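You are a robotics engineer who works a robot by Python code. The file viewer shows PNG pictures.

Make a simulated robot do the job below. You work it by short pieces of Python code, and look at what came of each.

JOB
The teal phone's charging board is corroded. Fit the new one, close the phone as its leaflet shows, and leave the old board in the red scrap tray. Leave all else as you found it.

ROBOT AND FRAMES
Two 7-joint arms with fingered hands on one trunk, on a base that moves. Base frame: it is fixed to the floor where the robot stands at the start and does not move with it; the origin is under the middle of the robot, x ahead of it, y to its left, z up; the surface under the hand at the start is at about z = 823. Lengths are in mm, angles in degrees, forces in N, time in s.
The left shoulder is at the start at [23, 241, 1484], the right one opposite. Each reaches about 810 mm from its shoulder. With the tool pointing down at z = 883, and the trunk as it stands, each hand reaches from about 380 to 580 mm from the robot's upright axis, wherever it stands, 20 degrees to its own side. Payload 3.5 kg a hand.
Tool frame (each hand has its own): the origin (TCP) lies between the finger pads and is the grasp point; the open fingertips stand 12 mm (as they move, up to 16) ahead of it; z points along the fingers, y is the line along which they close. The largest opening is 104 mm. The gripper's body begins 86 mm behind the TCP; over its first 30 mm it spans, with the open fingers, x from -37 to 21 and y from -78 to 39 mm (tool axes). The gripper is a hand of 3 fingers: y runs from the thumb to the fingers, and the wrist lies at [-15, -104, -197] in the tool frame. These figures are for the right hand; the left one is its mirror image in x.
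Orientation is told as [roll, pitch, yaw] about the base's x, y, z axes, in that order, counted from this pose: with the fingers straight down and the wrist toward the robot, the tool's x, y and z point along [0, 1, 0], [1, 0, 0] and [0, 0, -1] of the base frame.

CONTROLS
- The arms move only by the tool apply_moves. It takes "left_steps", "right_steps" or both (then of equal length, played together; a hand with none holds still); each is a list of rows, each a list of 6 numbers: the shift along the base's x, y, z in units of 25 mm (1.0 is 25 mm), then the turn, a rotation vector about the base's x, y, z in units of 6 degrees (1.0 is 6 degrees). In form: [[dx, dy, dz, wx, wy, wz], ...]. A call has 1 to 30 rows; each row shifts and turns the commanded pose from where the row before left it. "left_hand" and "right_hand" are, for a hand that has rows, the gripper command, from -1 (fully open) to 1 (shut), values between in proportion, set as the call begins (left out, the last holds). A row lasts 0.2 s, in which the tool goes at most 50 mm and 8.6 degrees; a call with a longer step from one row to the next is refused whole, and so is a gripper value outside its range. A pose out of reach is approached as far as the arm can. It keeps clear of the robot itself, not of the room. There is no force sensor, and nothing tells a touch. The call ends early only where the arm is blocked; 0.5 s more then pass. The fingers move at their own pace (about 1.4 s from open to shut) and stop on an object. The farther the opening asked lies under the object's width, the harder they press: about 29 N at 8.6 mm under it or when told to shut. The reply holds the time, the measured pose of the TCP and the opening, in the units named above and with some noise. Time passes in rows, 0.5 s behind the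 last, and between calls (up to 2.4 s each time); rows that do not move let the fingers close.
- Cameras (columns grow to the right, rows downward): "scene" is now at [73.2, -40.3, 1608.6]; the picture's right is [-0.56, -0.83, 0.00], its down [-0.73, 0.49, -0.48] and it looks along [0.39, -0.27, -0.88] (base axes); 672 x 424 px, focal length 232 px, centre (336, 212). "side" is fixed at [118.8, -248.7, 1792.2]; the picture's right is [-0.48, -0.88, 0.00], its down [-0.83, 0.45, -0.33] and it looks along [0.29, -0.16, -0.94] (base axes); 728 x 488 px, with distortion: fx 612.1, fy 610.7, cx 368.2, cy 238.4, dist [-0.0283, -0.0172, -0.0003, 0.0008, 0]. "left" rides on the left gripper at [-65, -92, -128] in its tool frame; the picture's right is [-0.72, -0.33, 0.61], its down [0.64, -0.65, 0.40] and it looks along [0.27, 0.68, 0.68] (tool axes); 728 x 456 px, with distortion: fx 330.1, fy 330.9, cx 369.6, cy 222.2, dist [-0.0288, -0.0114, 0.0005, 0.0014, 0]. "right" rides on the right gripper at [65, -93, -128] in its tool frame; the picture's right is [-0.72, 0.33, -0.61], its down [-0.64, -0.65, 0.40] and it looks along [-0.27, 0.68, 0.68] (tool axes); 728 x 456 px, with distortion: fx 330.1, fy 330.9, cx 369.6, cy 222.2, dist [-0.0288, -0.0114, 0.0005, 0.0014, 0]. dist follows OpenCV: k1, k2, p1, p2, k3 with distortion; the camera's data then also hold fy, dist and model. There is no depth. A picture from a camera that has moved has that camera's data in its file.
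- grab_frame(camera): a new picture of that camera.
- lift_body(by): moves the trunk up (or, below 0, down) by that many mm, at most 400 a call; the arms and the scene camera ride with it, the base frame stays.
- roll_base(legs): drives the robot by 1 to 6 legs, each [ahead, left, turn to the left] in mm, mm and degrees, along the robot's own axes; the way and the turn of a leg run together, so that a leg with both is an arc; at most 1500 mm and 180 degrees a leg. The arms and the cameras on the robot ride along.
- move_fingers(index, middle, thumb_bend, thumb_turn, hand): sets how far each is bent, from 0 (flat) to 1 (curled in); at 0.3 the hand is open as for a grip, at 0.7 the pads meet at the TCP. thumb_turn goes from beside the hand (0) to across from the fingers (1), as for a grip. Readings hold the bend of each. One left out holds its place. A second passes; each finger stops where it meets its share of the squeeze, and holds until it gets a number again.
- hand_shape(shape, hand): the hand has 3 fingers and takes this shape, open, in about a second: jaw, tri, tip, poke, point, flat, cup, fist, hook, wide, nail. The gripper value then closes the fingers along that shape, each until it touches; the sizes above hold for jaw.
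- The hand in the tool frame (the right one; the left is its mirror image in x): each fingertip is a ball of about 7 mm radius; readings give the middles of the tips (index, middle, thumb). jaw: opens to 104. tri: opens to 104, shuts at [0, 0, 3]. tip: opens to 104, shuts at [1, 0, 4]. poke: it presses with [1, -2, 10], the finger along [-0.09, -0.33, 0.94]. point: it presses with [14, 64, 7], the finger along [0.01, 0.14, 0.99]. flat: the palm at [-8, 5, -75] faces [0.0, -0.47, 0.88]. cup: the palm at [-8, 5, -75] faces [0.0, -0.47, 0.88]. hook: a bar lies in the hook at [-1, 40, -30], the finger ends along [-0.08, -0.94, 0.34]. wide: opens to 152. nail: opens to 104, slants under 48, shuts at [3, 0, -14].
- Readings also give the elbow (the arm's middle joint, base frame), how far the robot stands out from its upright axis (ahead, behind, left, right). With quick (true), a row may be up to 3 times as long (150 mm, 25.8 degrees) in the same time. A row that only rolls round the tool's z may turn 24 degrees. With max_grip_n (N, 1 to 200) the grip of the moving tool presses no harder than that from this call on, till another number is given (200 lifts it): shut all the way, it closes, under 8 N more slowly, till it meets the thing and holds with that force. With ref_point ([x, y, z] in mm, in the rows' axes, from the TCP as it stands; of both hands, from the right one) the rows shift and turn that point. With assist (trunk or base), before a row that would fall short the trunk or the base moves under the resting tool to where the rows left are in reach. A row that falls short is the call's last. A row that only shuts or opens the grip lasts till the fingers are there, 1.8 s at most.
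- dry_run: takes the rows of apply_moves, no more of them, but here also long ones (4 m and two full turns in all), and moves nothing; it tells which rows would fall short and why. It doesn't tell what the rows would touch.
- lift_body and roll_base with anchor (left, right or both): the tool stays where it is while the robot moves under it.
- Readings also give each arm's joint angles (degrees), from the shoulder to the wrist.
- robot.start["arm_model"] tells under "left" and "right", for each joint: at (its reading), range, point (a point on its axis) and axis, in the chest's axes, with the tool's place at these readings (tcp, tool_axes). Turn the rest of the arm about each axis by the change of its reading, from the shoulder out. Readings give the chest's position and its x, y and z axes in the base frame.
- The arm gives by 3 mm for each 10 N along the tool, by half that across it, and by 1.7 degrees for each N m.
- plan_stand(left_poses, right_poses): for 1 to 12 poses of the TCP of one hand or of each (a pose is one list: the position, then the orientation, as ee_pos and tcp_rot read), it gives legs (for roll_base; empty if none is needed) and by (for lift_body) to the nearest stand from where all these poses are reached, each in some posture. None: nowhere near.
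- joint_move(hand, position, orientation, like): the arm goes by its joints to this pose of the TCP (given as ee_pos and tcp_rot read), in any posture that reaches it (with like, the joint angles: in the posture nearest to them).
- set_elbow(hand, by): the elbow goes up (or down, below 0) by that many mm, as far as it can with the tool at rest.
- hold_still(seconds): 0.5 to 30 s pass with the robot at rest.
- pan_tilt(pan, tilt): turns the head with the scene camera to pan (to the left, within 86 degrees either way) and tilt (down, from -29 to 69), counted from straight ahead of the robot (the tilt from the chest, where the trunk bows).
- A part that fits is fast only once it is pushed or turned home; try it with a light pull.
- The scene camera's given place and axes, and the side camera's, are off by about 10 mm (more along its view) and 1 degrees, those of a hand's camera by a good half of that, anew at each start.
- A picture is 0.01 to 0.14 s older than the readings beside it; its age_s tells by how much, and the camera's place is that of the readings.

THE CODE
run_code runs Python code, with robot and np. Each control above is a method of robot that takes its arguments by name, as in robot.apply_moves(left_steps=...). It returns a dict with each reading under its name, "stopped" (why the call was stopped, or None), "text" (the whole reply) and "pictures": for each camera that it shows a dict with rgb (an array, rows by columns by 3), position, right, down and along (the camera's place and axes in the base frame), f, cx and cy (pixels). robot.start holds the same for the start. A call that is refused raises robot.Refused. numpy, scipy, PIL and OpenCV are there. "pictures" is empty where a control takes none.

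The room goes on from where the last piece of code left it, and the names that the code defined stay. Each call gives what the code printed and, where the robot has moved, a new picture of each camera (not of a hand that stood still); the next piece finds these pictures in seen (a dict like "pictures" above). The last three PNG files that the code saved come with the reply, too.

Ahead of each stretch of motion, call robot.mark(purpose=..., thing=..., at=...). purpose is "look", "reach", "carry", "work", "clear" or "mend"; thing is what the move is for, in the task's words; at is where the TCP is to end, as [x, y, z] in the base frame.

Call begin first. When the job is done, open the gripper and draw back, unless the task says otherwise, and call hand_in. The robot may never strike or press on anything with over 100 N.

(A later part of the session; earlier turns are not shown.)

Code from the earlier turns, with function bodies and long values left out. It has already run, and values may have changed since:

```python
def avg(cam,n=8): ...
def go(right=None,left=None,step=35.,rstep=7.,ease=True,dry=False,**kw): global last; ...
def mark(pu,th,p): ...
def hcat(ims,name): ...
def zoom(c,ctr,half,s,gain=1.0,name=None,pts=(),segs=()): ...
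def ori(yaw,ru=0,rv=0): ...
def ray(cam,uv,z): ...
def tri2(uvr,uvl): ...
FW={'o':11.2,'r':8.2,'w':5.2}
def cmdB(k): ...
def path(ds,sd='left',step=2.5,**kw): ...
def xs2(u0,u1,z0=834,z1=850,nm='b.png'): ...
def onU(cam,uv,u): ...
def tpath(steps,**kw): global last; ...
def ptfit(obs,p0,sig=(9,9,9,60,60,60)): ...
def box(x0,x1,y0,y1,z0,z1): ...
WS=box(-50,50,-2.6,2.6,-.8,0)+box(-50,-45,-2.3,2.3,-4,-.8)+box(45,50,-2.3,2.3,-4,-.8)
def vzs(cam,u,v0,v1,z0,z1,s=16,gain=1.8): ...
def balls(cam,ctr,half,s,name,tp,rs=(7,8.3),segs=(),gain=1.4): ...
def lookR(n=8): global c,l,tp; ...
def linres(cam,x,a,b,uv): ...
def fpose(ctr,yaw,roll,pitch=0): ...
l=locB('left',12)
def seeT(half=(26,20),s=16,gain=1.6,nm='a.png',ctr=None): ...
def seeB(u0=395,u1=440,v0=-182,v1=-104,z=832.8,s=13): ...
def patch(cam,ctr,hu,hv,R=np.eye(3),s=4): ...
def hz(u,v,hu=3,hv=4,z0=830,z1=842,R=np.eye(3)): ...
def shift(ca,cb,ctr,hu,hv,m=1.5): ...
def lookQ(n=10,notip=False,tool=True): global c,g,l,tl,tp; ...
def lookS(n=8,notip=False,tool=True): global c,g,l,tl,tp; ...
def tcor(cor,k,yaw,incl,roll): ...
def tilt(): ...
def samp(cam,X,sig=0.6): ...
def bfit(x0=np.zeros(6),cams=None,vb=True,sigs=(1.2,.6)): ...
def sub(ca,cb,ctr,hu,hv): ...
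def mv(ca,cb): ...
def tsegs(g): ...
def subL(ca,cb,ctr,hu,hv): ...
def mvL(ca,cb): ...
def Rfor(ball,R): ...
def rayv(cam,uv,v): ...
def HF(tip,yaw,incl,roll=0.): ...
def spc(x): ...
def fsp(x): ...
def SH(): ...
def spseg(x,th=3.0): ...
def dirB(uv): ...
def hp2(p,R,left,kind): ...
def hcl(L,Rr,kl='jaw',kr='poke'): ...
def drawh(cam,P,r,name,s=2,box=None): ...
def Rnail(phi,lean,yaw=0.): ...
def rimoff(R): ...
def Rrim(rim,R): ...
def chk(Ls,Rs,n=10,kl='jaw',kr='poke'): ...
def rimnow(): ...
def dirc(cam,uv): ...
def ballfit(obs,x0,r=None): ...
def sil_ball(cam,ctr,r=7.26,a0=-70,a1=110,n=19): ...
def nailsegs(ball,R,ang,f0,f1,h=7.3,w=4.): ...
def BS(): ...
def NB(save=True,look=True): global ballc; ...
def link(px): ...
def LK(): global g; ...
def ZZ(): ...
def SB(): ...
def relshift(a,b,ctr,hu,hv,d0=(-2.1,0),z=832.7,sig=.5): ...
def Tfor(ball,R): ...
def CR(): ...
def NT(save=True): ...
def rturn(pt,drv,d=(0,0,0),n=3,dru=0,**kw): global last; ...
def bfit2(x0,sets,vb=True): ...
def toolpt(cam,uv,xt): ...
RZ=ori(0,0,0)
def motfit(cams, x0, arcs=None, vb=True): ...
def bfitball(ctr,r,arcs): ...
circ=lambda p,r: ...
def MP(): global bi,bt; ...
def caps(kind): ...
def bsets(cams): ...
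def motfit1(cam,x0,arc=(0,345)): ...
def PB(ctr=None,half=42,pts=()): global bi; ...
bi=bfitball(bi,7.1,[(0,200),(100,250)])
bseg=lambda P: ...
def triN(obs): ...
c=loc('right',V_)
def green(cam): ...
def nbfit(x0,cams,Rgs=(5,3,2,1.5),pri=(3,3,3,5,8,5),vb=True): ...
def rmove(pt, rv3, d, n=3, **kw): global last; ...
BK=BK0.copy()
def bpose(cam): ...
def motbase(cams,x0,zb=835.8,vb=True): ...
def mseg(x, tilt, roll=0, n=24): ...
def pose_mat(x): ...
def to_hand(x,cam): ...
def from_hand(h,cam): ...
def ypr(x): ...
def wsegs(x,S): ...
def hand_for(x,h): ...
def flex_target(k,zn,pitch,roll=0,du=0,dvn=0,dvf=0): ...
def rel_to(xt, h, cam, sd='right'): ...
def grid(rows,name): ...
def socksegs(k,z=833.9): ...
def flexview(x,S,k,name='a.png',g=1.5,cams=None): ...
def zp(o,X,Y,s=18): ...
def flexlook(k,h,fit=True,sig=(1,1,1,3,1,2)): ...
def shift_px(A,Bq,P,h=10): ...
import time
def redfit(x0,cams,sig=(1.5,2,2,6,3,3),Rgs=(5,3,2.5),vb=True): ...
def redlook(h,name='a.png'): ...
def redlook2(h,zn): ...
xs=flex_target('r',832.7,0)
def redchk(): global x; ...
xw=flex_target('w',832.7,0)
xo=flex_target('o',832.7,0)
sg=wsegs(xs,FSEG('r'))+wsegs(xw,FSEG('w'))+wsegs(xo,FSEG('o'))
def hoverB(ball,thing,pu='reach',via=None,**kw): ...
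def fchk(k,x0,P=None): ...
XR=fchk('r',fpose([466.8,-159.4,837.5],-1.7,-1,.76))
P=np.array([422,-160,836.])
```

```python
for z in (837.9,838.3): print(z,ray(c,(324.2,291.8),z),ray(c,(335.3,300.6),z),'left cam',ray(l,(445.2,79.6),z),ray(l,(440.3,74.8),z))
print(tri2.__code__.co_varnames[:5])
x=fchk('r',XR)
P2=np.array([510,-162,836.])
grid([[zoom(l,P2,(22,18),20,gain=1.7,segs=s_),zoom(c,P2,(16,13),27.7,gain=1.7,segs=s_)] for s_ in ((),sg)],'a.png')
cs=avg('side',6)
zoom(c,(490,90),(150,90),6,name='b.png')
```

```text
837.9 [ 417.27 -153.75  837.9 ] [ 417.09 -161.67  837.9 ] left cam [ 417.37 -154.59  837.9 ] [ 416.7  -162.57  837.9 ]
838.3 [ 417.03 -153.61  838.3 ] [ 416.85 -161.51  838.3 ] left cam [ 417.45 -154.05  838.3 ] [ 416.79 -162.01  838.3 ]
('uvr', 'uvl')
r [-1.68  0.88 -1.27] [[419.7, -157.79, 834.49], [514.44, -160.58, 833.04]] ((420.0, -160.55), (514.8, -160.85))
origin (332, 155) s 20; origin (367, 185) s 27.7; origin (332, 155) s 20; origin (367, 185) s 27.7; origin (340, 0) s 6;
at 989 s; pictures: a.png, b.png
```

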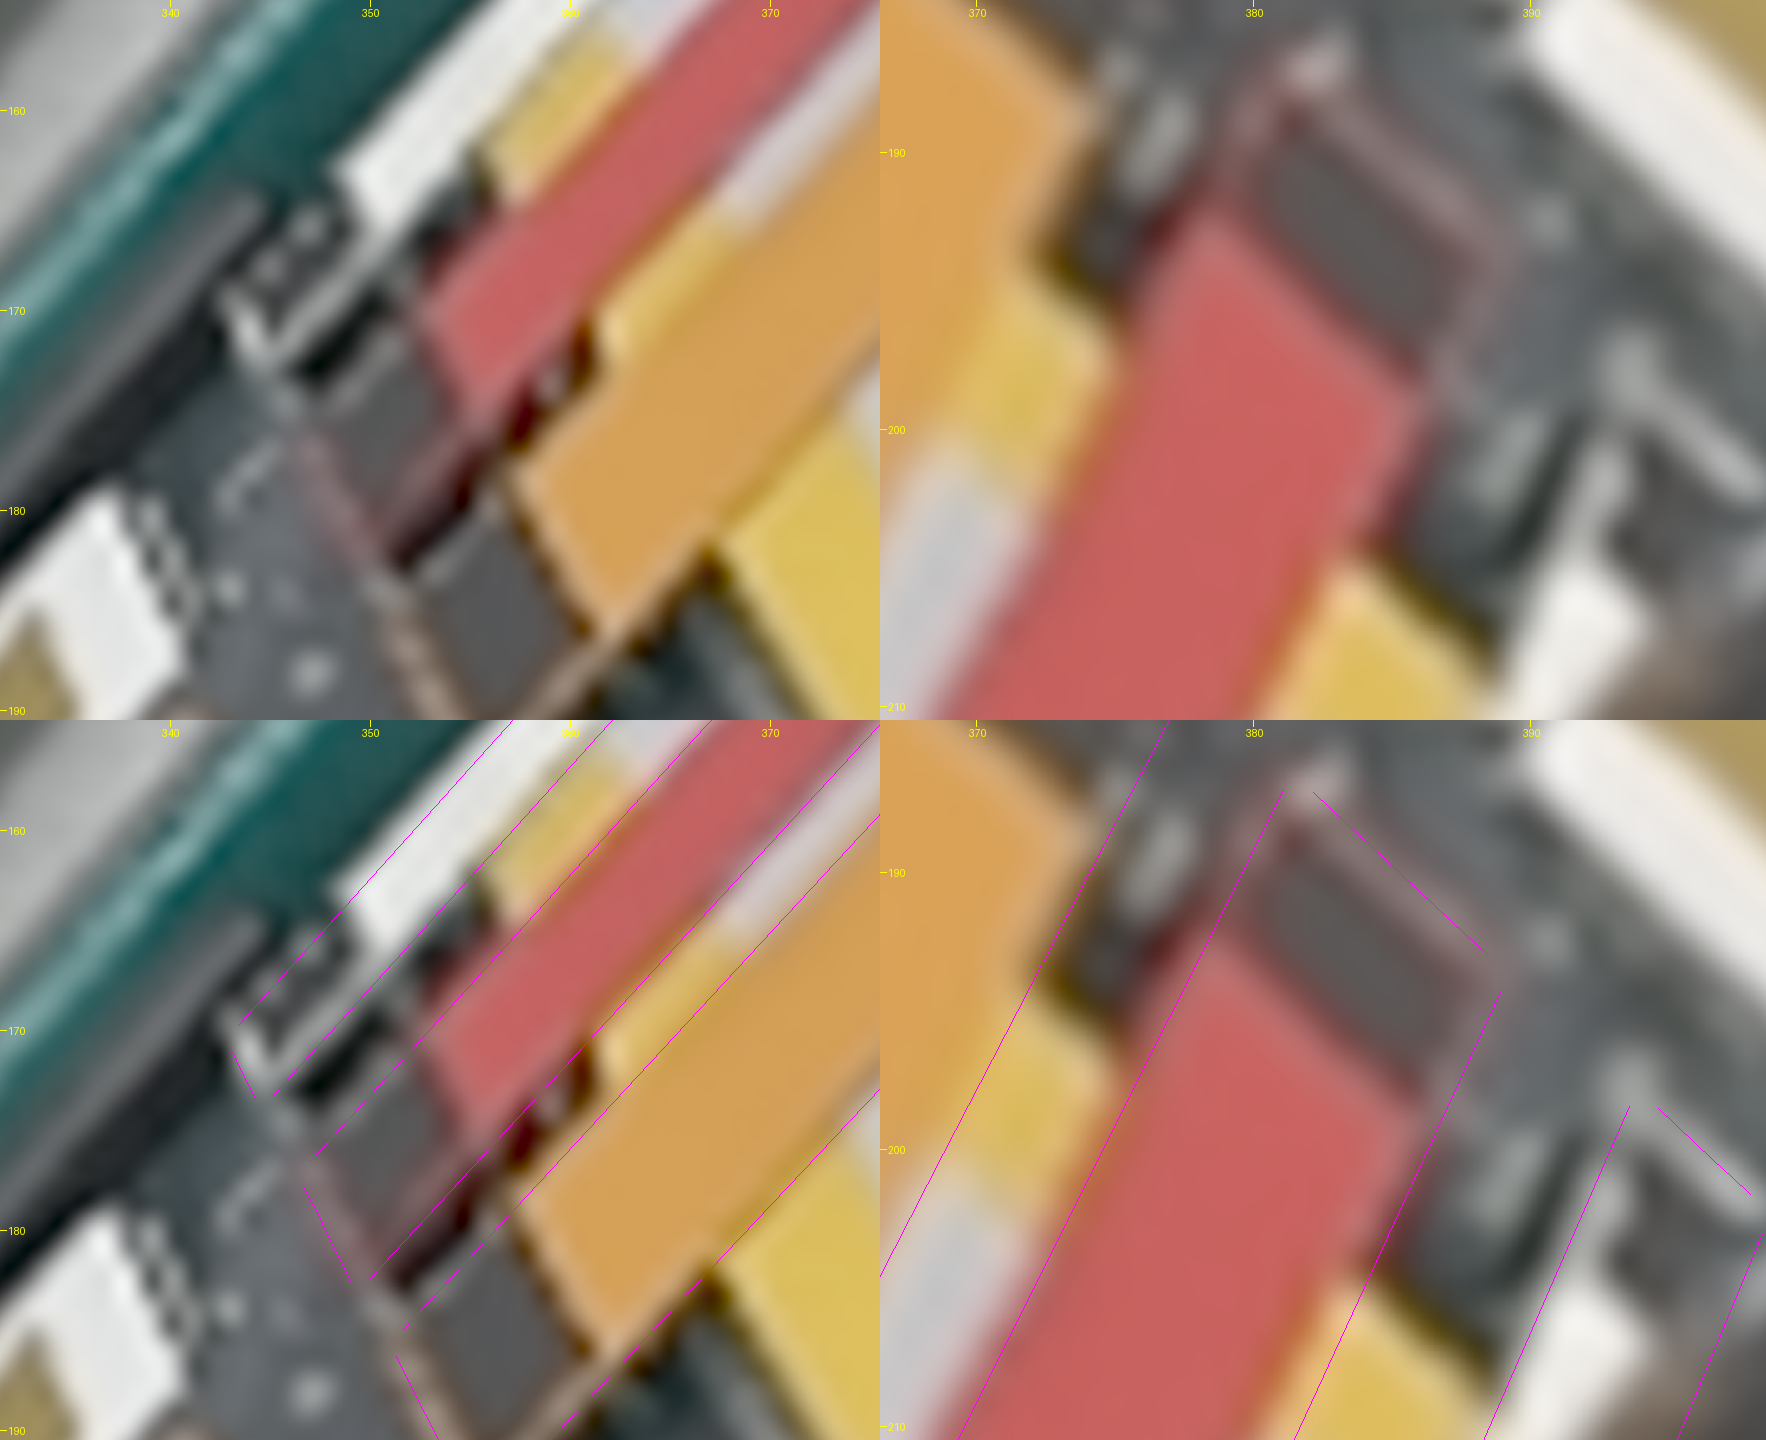

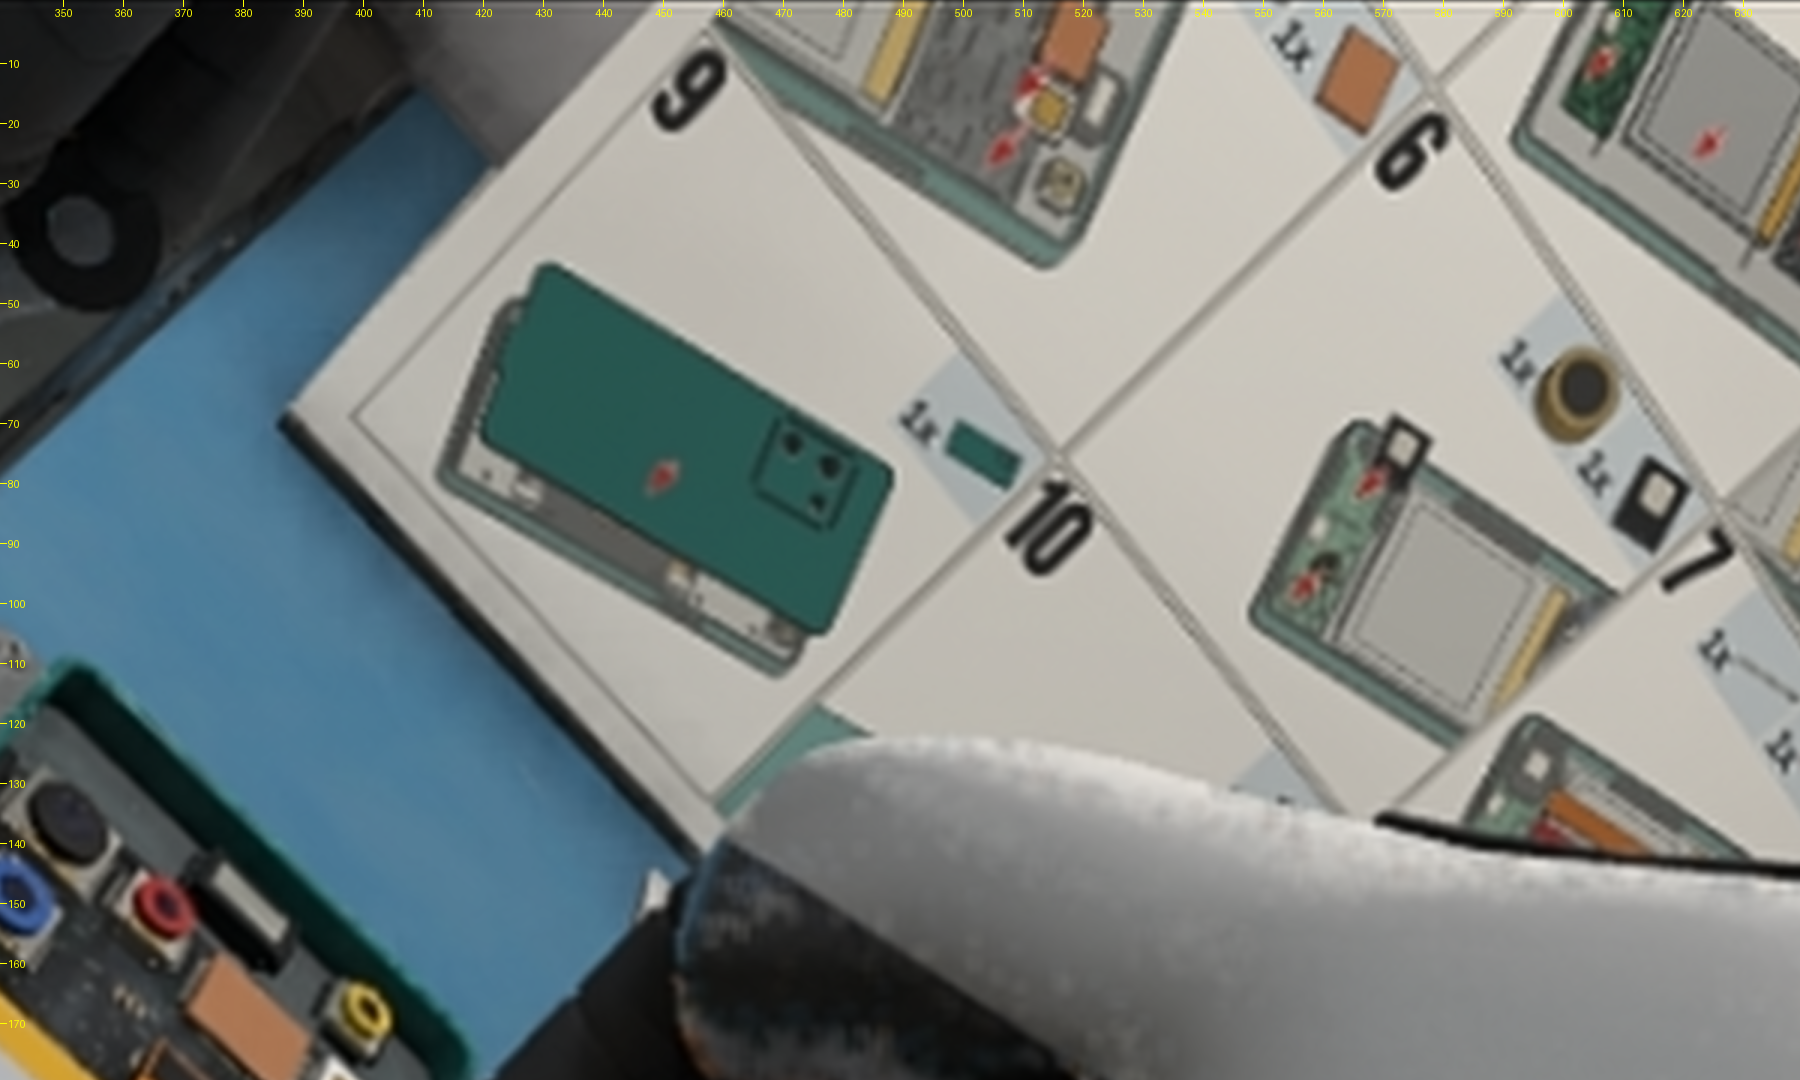

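```python
mark('mend','red flex cable',c['tcp']+[-10,2,-7])
path([(-10,10.8,-4),(0,0,-3.4),(0,-1,0)],sd='right',step=4.)
path([(0,-6.5,0)],sd='right',step=1.)
PB(ctr=np.array([422,-160,838.]),half=30)
Pm=np.array([440,-160,836.])
hcat([zoom(l,Pm,(30,24),15,gain=1.7,segs=sg),zoom(c,Pm+[30,0,0],(30,24),15,gain=1.7,segs=sg)],'b.png')
```

```text
right t 990.7 bench [ 422.68 -151.45  847.9 ] [ 0.   -0.3  -0.18] w 0.2 tips [[1.4, 1.9, 2.8], [-9.0, -4.2, -46.7], [5.0, -2.6, -41.0]] bend [0.71, 0.93, 1.0, 1.0] stop None []
right t 992.6 bench [ 422.23 -155.6   848.6 ] [ 0.2  -0.2  -0.08] w 0.2 tips [[2.2, 0.3, 3.0], [-9.0, -4.2, -46.7], [5.0, -2.6, -41.0]] bend [0.71, 0.93, 1.0, 1.0] stop None []
R [ 421.81 -156.74  848.82] idx [ 422.12 -154.54  845.82] th [ 419.07 -151.79  889.81] | L [520.57 -40.32 868.19] -cmd [ 0.57 -0.32  0.19] model [433.04 -41.5  858.19]
ball(model) [ 422.74 -155.28  845.2 ] read [ 422.1 -154.5  845.8] R-cmd [0.88 3.56 3.22]
origin (406, 52) s 13.333333333333334; origin (326, 251) s 13.333333333333334; origin (389, 80) s 15; origin (349, 201) s 15;
at 993 s; pictures: scene, right, side, a.png, b.png
```

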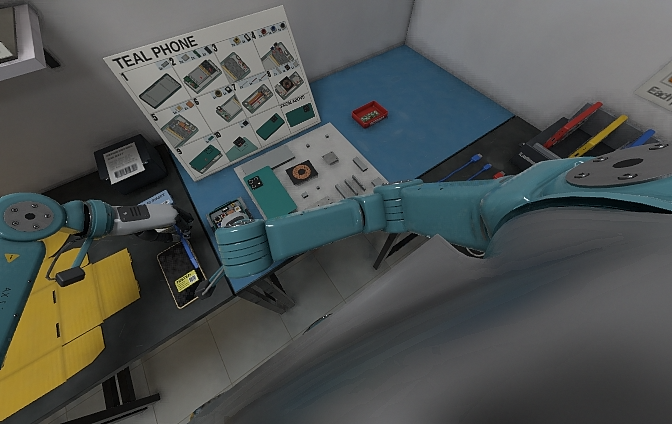

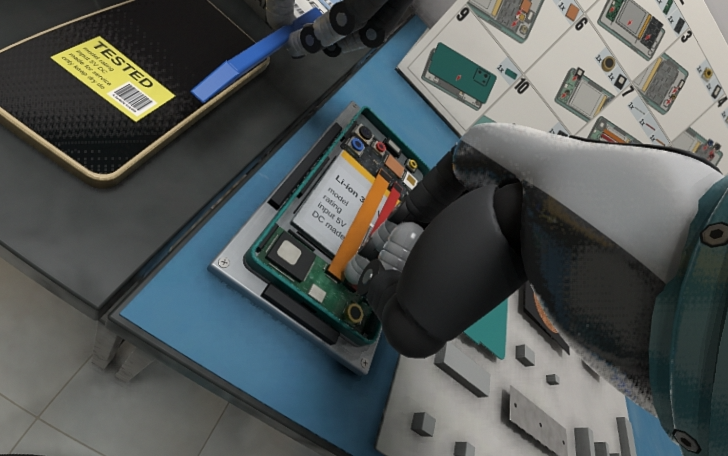

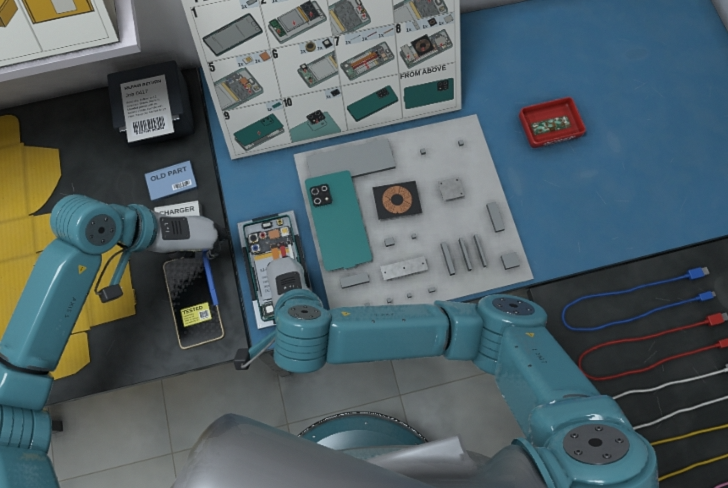

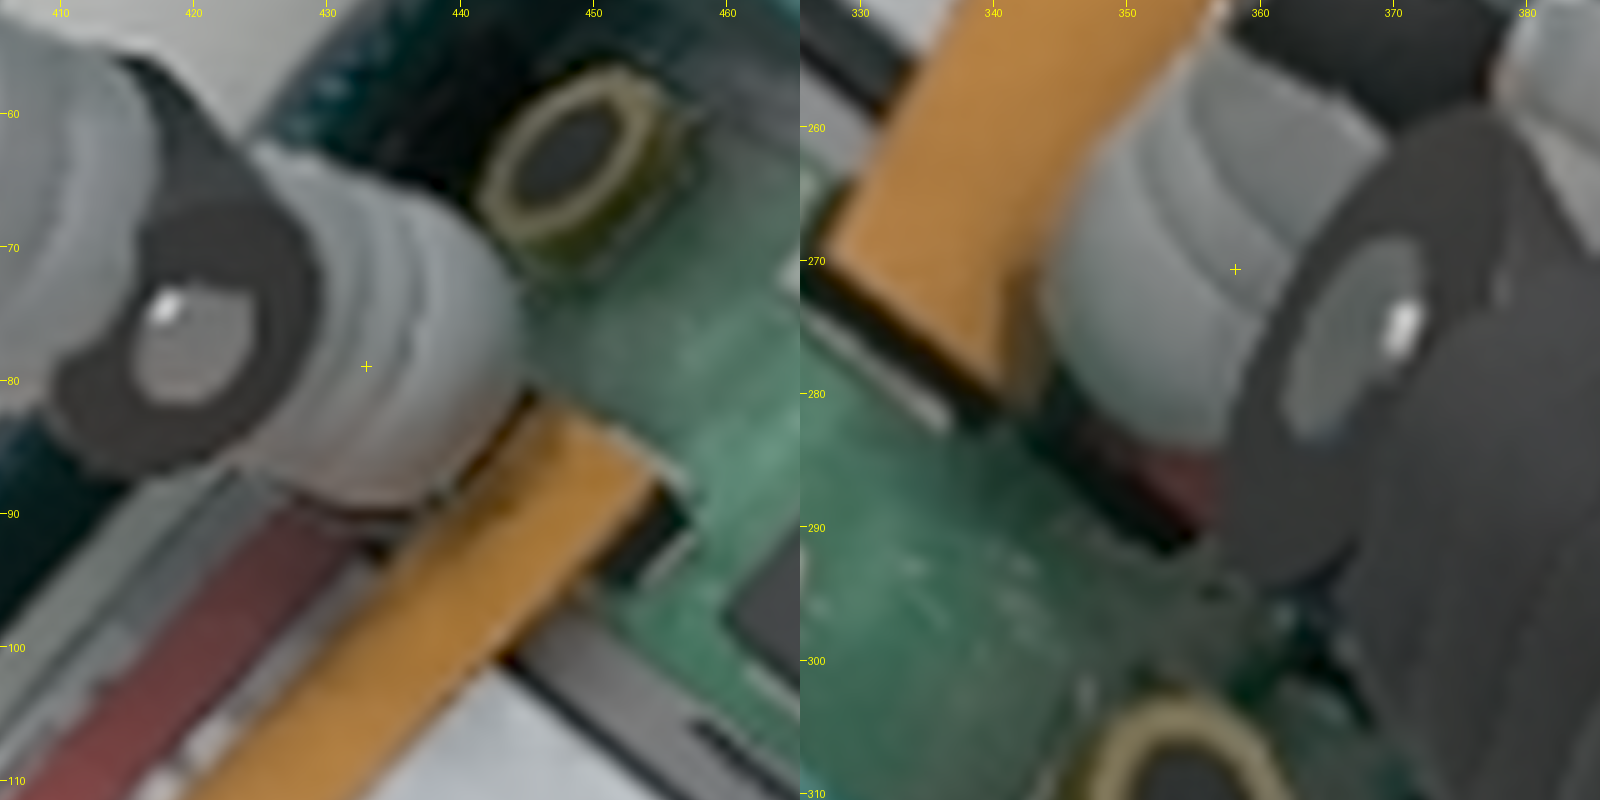

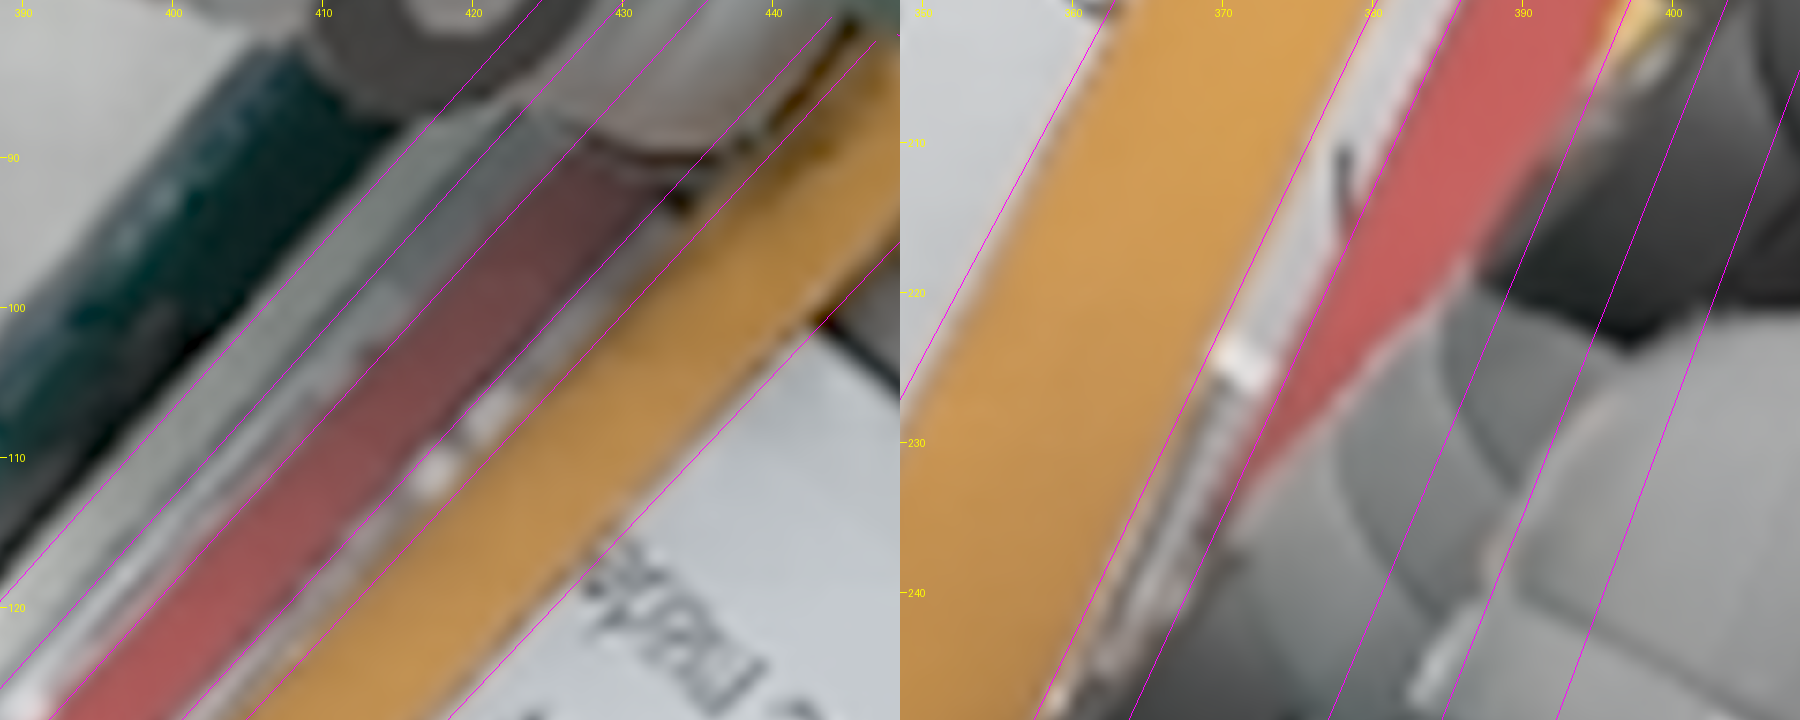

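```python
print(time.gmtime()[3:6])
R9=ori(90,0,0)
T=(np.array([437,-157,845.]),R9); print(hcl(cmdB('left'),T,kr='tip'),hcl(cmdB('left'),(np.array([430,-157,862.]),ori(45)),kr='n57'))
go(right=[(cmdB('right')[0]+[0,2,16],RZ),(np.array([437,-157,862.]),R9),(np.array([437,-157,830.]),R9)],dry=True)
```

```text
(14, 54, 55)
(57, array([503., -68., 945.]), array([ 457., -139.,  945.])) (49, array([507., -69., 910.]), array([ 459., -121.,  906.]))
16 every row is in reach
right fingertips at the last pose, as now bent (base frame): [[382.0, -261.0, 826.0], [392.0, -268.0, 876.0], [378.0, -263.0, 870.0]]
at 993 s; pictures: scene, side
```

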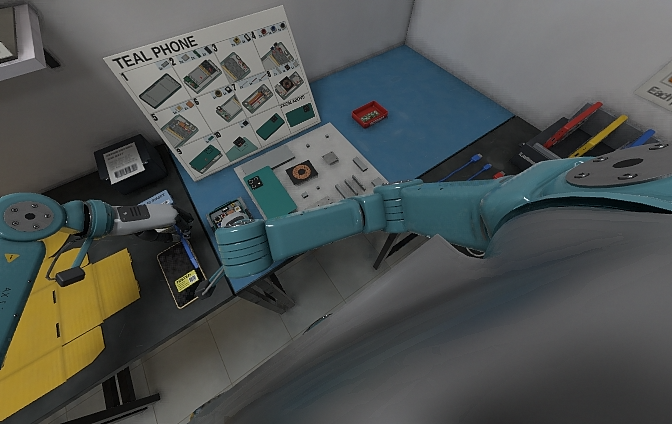

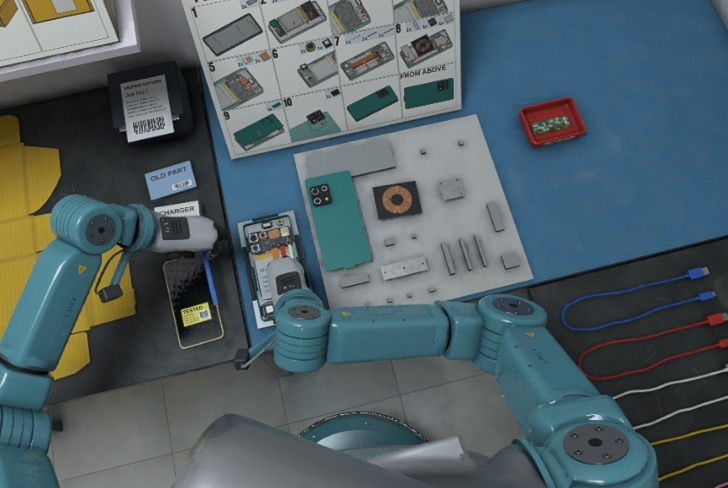

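```python
mark('reach','white flex cable',c['tcp']+[3,-12,7])
path([(0,2,4),(3,-11,4.5)],sd='right',step=5.)
PB(ctr=np.array([422,-170,838.]),half=30); fchk('w',xw)
sw=wsegs(xw,WS)+socksegs('w'); Pa,Pb=np.array([420,-172,835.]),np.array([514,-172,835.])
grid([[zoom(l,Pa,(12,12),24,gain=2,segs=s_),zoom(l,Pb,(12,12),24,gain=2,segs=s_),zoom(c,Pa,(16,16),18,gain=2,segs=s_)] for s_ in ((),sw)],'b.png')
```

```text
right t 993.7 bench [ 424.58 -168.01  852.6 ] [-0.1   0.   -0.18] w 0.2 tips [[1.3, 1.3, 3.2], [-9.0, -4.2, -46.7], [5.0, -2.6, -41.0]] bend [0.71, 0.93, 1.0, 1.0] stop None []
R [ 425.16 -168.74  853.91] idx [ 426.47 -167.46  850.71] th [ 422.51 -163.59  894.89] | L [520.75 -40.74 867.99] -cmd [ 0.75 -0.74 -0.01] model [433.21 -41.92 858.03]
ball(model) [ 426.09 -167.3   850.28] read [ 426.5 -167.5  850.7] R-cmd [ 1.23  0.57 -0.19]
origin (400, 47) s 13.333333333333334; origin (316, 256) s 13.333333333333334; w [-0.26  0.02  1.7 ] [[419.96, -172.56, 833.04], [514.76, -173.0, 833.01]] ((420.15, -172.25), (514.8, -172.45))
origin (421, 65) s 24; origin (336, 158) s 24; origin (329, 276) s 18; origin (421, 65) s 24; origin (336, 158) s 24; origin (329, 276) s 18;
at 994 s; pictures: scene, right, side, a.png, b.png
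```

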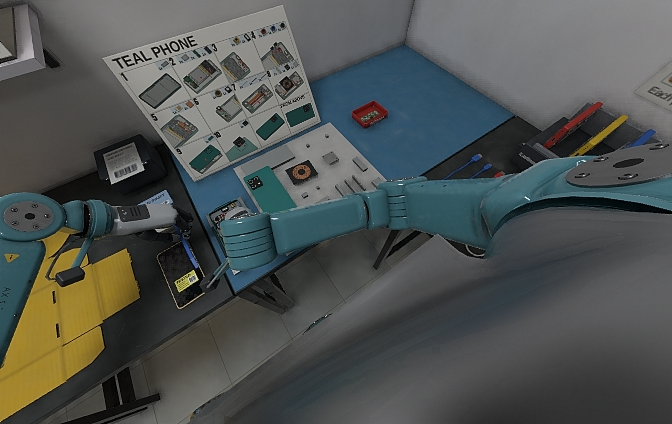

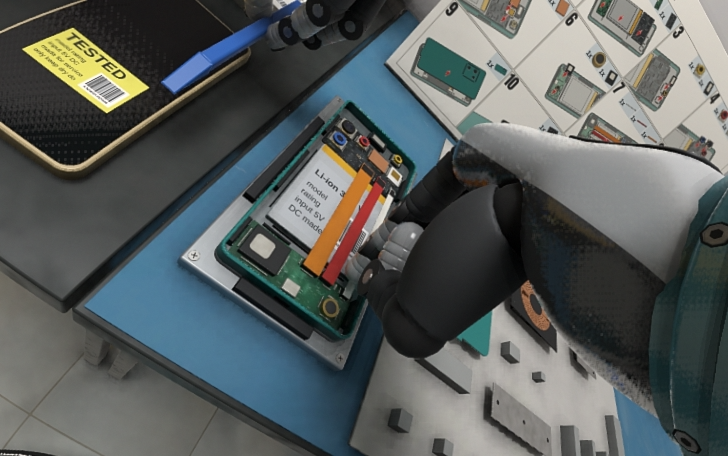

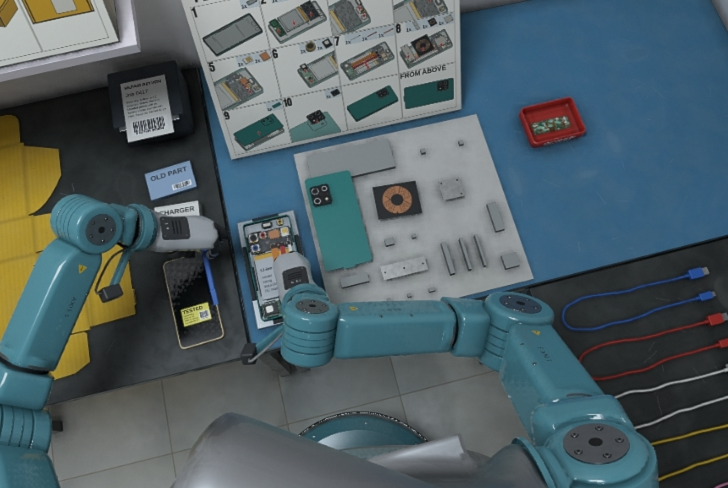

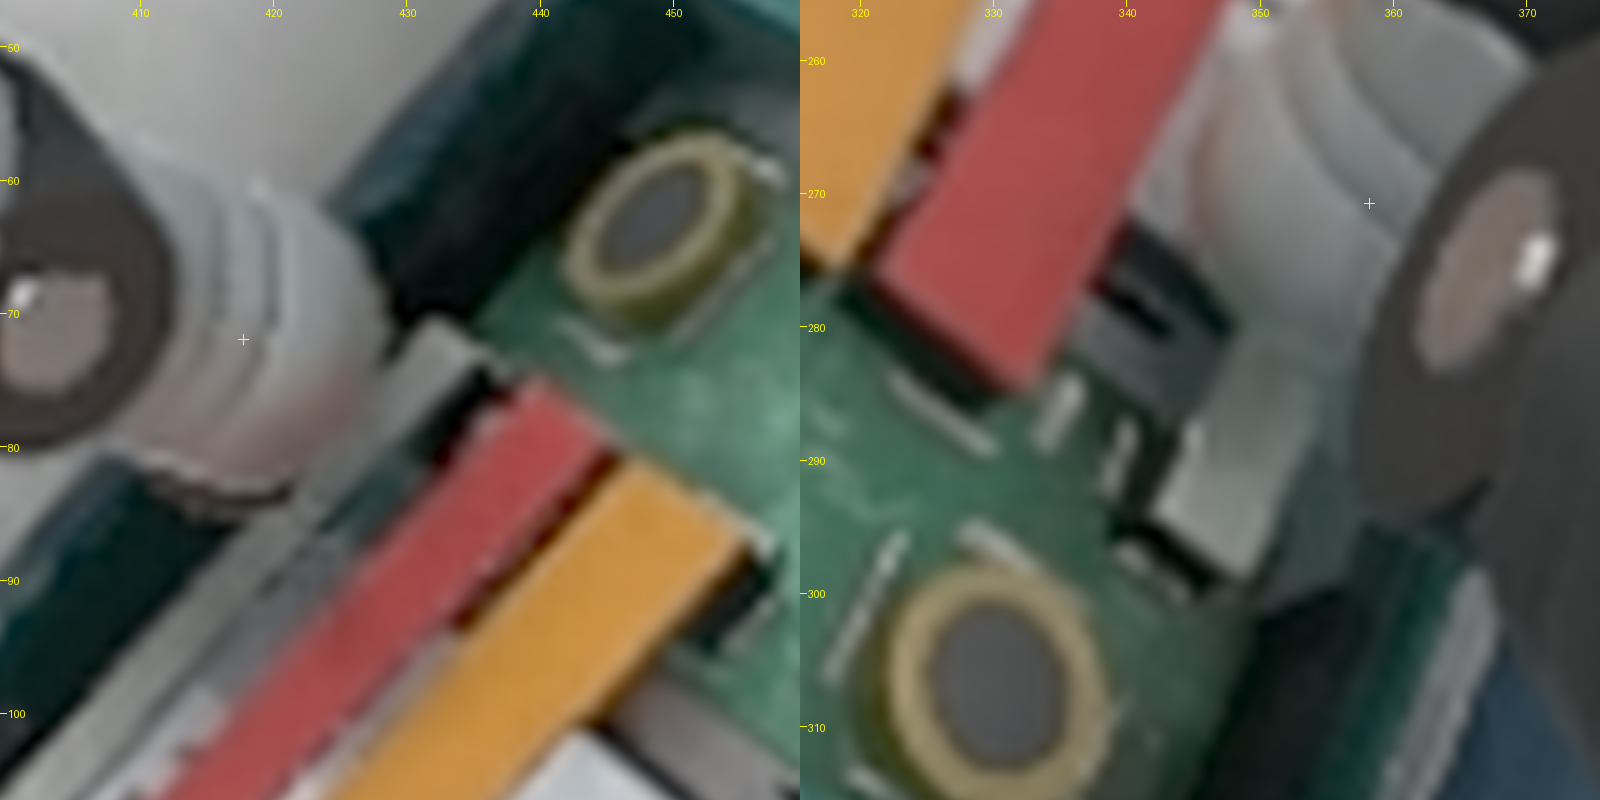

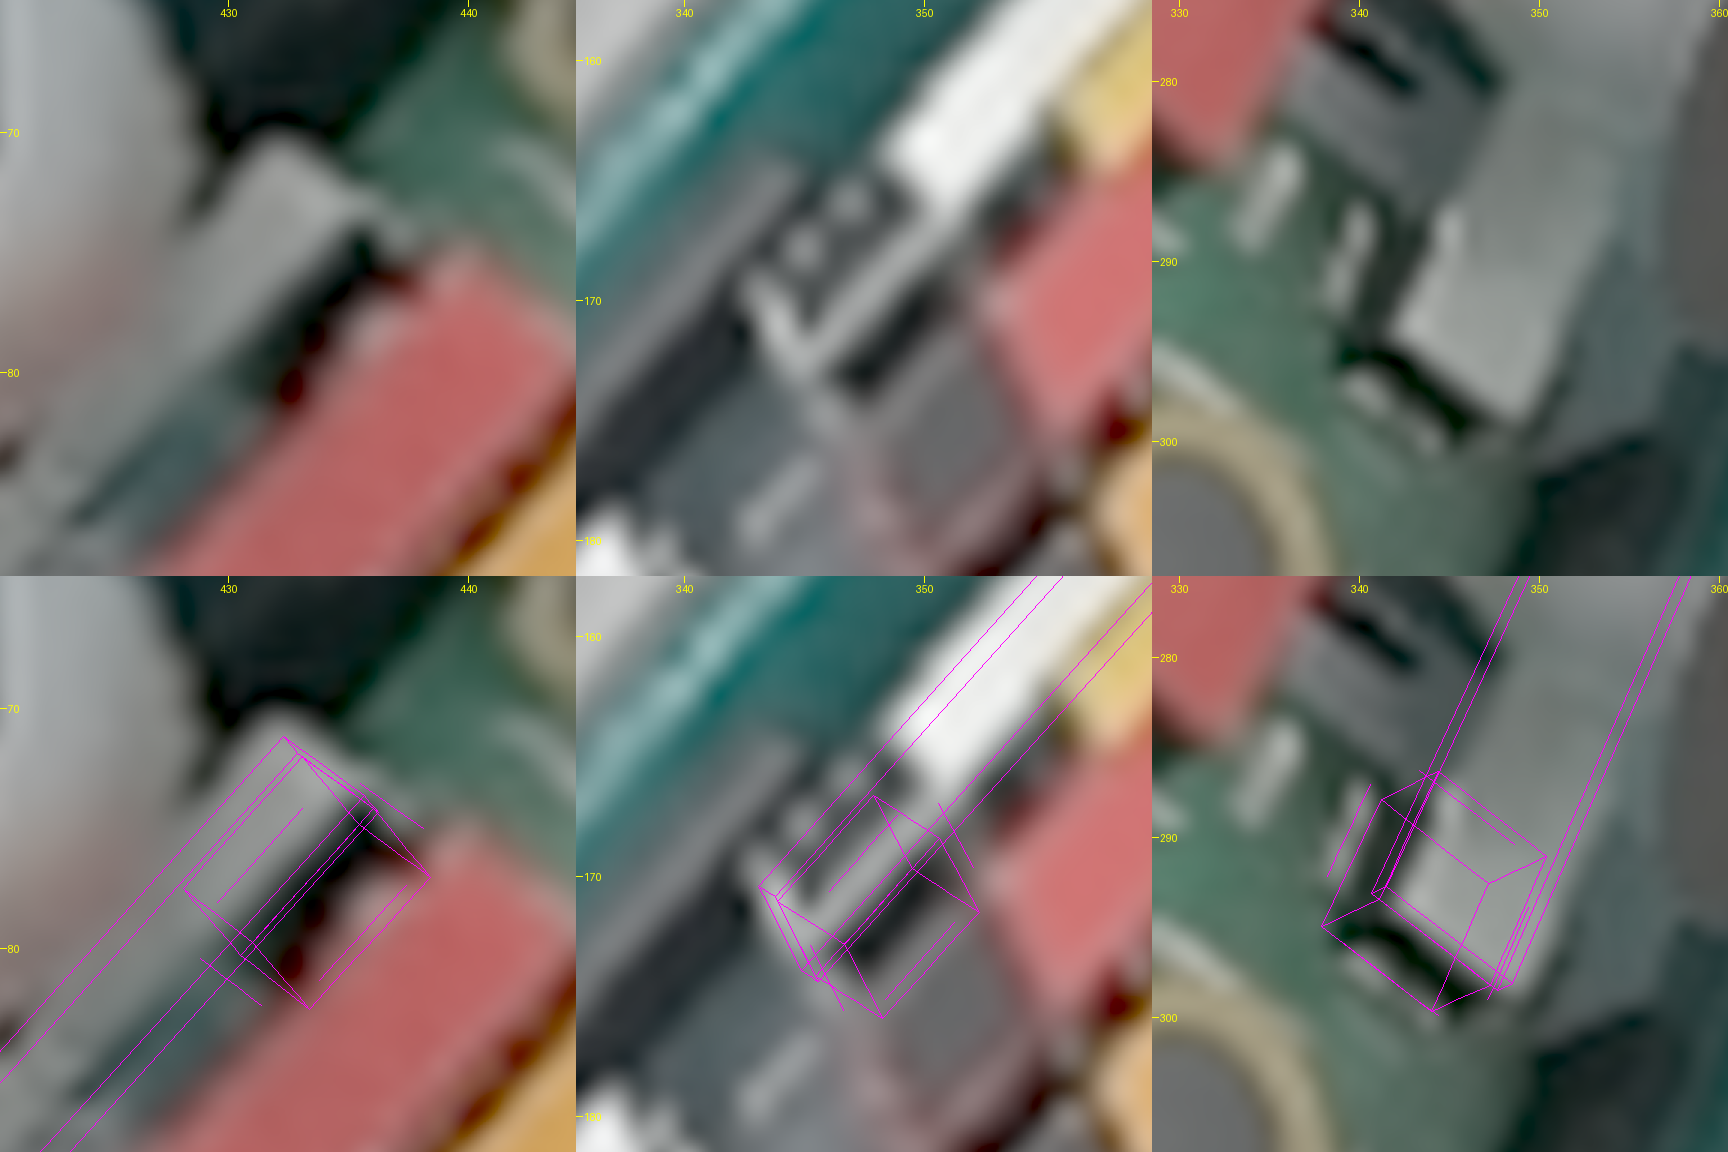

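```python
def press(ball,thing,depth=3.6,tol=.8,top=None,look=True):
    # from a hover: centre the ball 2.2 mm over contact, correct, press, report
    global bi
    ball=np.array(ball,float); bi=c['tcp']+c['Rt']@BK
    mark('work',thing,ball-RZ@np.array(BK))
    d=ball+[0,0,2.4]-bi
    if np.abs(d[:2]).max()>2.5:
        path([(d[0],d[1],d[2]*.7),(0,0,d[2]*.3)],sd='right',step=4.); lookS(tool=False); bi=c['tcp']+c['Rt']@BK; print('hover',bi.round(2))
    off=c['tcp']-cmdB('right')[0]; d=ball-bi
    path([(d[0],d[1],d[2]+1),(0,0,-1-depth),(0,0,.01)],sd='right',step=2.)
    lookS(tool=False); bi=c['tcp']+c['Rt']@BK; print('pressed ball',bi.round(2),'give',(c['tcp']-cmdB('right')[0]-off).round(2))
press((422,-172.5,844.),'white flex cable')
PB(ctr=np.array([422,-170,838.]),half=30); fchk('w',xw)
```

```text
right t 994.6 bench [ 420.8  -172.11  848.8 ] [-0.1   0.   -0.18] w 0.2 tips [[2.2, 0.1, 2.3], [-9.0, -4.2, -46.7], [5.0, -2.6, -41.0]] bend [0.71, 0.93, 1.0, 1.0] stop None []
R [ 420.67 -172.96  850.06] idx [ 420.78 -170.77  847.75] th [ 418.12 -167.85  891.05] | L [520.77 -40.57 868.09] -cmd [ 0.77 -0.57  0.09] model [433.23 -41.76 858.17]
hover [ 421.59 -171.52  846.43]
right t 995.6 bench [ 422.31 -173.89  847.2 ] [ 0.1  -0.4  -0.28] w 0.2 tips [[1.9, -0.8, 3.7], [-9.0, -4.2, -46.7], [5.0, -2.6, -41.0]] bend [0.71, 0.93, 1.0, 1.0] stop None []
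R [ 422.12 -174.1   847.5 ] idx [ 421.34 -172.2   843.79] th [ 419.36 -169.06  888.48] | L [520.61 -40.71 868.03] -cmd [ 0.61 -0.71  0.03] model [433.07 -41.87 858.08]
pressed ball [ 423.05 -172.65  843.88] give [ 1.03 -0.15  3.47]
R [ 422.12 -174.1   847.5 ] idx [ 421.34 -172.2   843.79] th [ 419.36 -169.06  888.48] | L [520.61 -40.71 868.01] -cmd [ 0.61 -0.71  0.01] model [433.07 -41.88 858.06]
ball(model) [ 423.05 -172.65  843.88] read [ 421.3 -172.2  843.8] R-cmd [1.86 1.39 3.31]
origin (400, 47) s 13.333333333333334; origin (318, 243) s 13.333333333333334; w [ 0.73 -0.66 -6.22] [[419.52, -172.58, 832.94], [514.31, -171.37, 834.04]] ((420.15, -172.25), (514.8, -172.45))
at 996 s; pictures: scene, right, side, a.png
```

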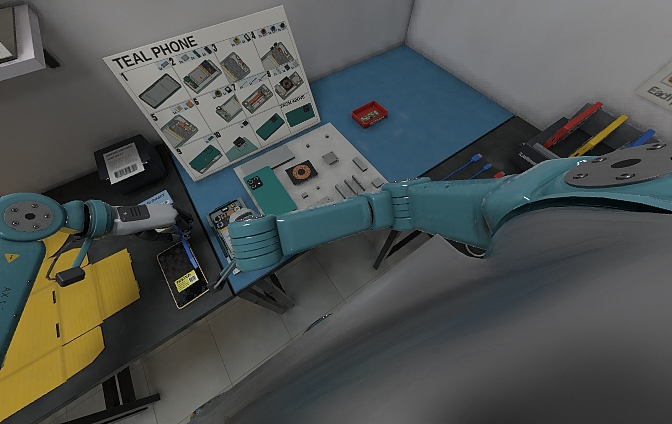

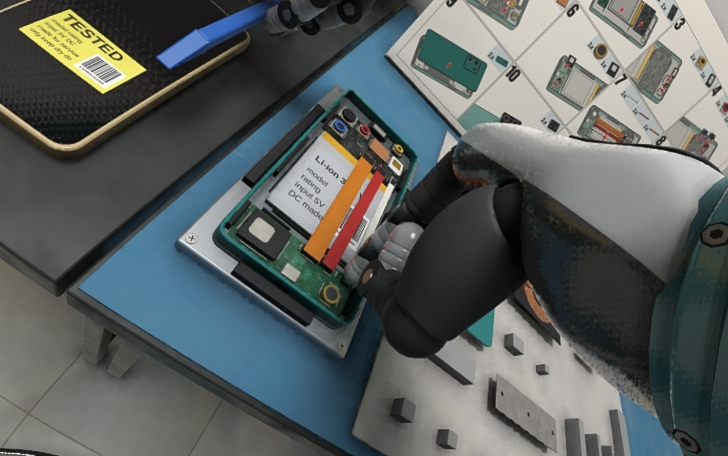

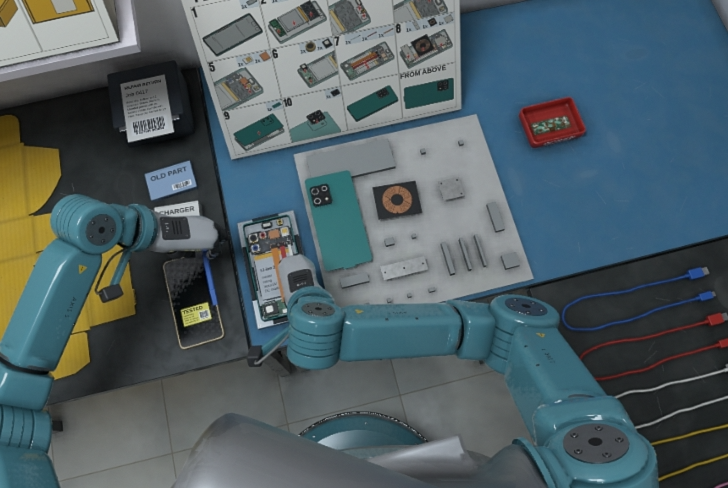

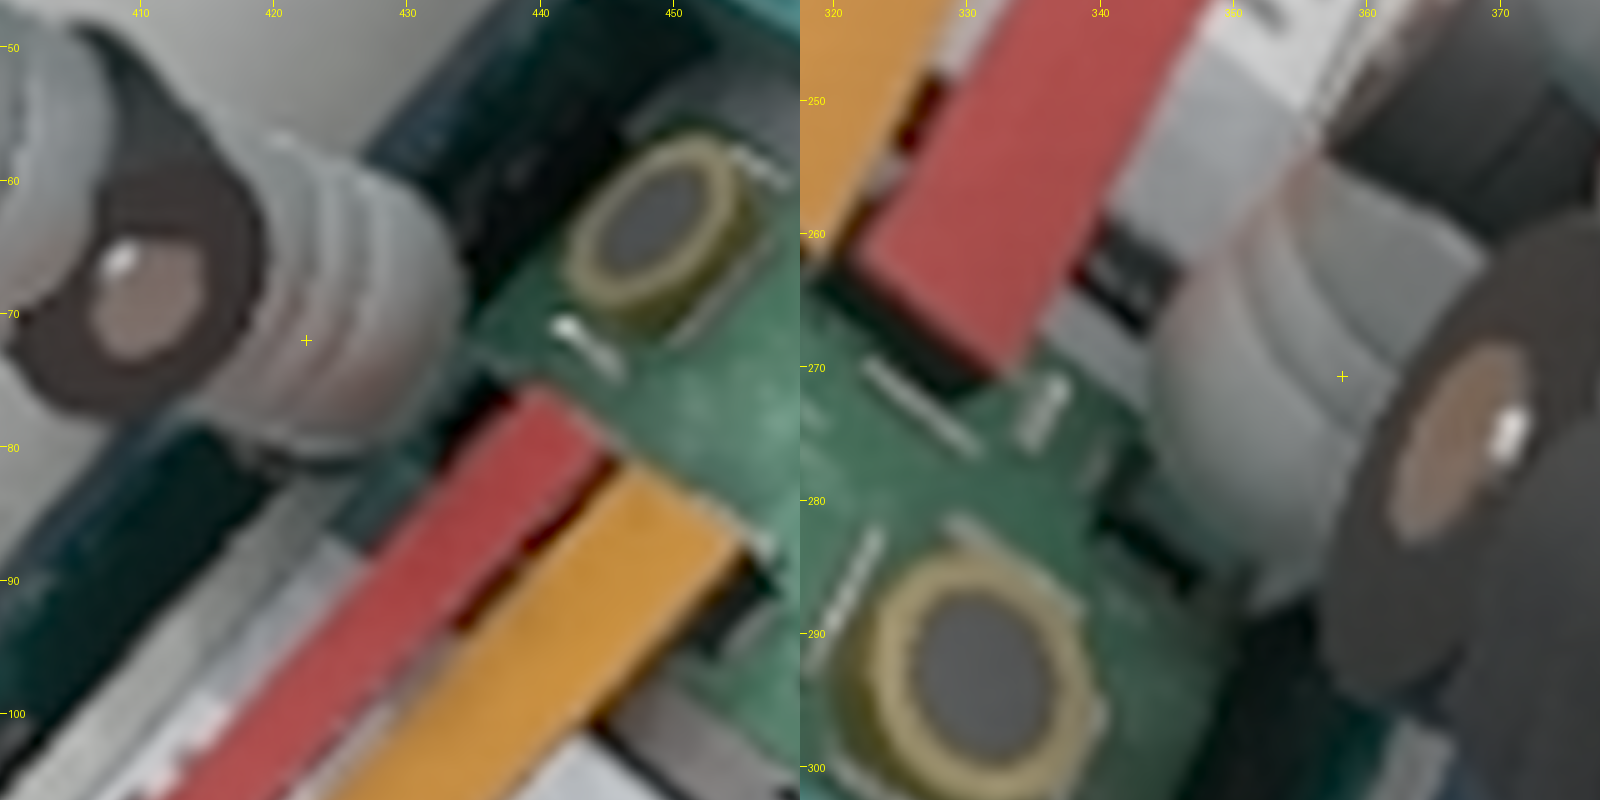

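```python
hoverB((513,-172.5,848.),'white flex cable',via=[(0,0,7),(8,0,10)],step=18,off=np.array([.8,1.,.5]))
PB(ctr=np.array([513,-168,838.]),half=30)
press((513,-172.6,844.),'white flex cable')
PB(ctr=np.array([513,-168,838.]),half=30); import shutil; shutil.copy('a.png','b.png')
hoverB((513,-147.4,848.),'orange flex cable',via=[(0,0,7),(0,6,9.5)],step=10,off=np.array([.8,1.,.5]))
PB(ctr=np.array([513,-160,838.]),half=30); fchk('w',xw); fchk('o',xo)
```

```text
right t 997.5 bench [ 510.52 -171.86  849.1 ] [ 0.    0.   -0.18] w 0.2 tips [[1.6, 1.3, 2.8], [-9.0, -4.2, -46.7], [5.0, -2.6, -41.0]] bend [0.71, 0.93, 1.0, 1.0] stop None []
R [ 510.38 -172.18  850.25] idx [ 511.69 -170.59  847.45] th [ 507.85 -167.05  891.24] | L [520.71 -40.6  867.95] -cmd [ 0.71 -0.6  -0.05] model [433.18 -41.79 858.  ]
ball(model) [ 511.3  -170.73  846.63] read [ 511.7 -170.6  847.4] R-cmd [-0.91  2.78 -0.87]
origin (318, 140) s 13.333333333333334; origin (316, 240) s 13.333333333333334; right t 998.5 bench [ 513.45 -174.71  846.8 ] [ 0.   -0.2  -0.08] w 0.2 tips [[1.9, -2.0, 3.1], [-9.0, -4.2, -46.7], [5.0, -2.6, -41.0]] bend [0.71, 0.93, 1.0, 1.0] stop None []
R [ 514.78 -175.11  847.93] idx [ 512.81 -173.2   844.82] th [ 512.05 -170.08  888.92] | L [520.54 -40.55 868.08] -cmd [ 0.54 -0.55  0.08] model [433.01 -41.73 858.09]
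pressed ball [ 515.71 -173.65  844.32] give [ 2.7  -1.06  3.9 ]
R [ 514.79 -175.1   847.93] idx [ 512.81 -173.2   844.82] th [ 512.06 -170.08  888.92] | L [520.54 -40.55 868.07] -cmd [ 0.54 -0.55  0.07] model [433.01 -41.74 858.09]
ball(model) [ 515.72 -173.65  844.31] read [ 512.8 -173.2  844.8] R-cmd [1.8  1.72 3.02]
origin (318, 140) s 13.333333333333334; origin (312, 242) s 13.333333333333334; right t 999.8 bench [ 514.01 -148.29  850.1 ] [-0.2  -0.1  -0.18] w 0.2 tips [[3.0, 0.5, 2.7], [-9.0, -4.2, -46.7], [5.0, -2.6, -41.0]] bend [0.71, 0.93, 1.0, 1.0] stop None []
R [ 512.91 -148.87  850.65] idx [ 513.42 -145.88  847.94] th [ 510.31 -143.68  891.63] | L [520.75 -40.61 867.91] -cmd [ 0.75 -0.61 -0.09] model [433.21 -41.78 857.98]
ball(model) [ 513.82 -147.43  847.03] read [ 513.4 -145.9  847.9] R-cmd [ 1.62  0.99 -0.47]
origin (321, 146) s 13.333333333333334; origin (335, 260) s 13.333333333333334; w [-0.1  -0.01  2.6 ] [[419.97, -172.24, 833.28], [514.77, -172.41, 833.3]] ((420.15, -172.25), (514.8, -172.45))
o [-0.08  0.45 -1.21] [[419.09, -147.73, 833.03], [513.89, -147.85, 832.28]] ((419.75, -147.15), (514.7, -147.35))
at 1000 s; pictures: scene, right, side, b.png, a.png
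```

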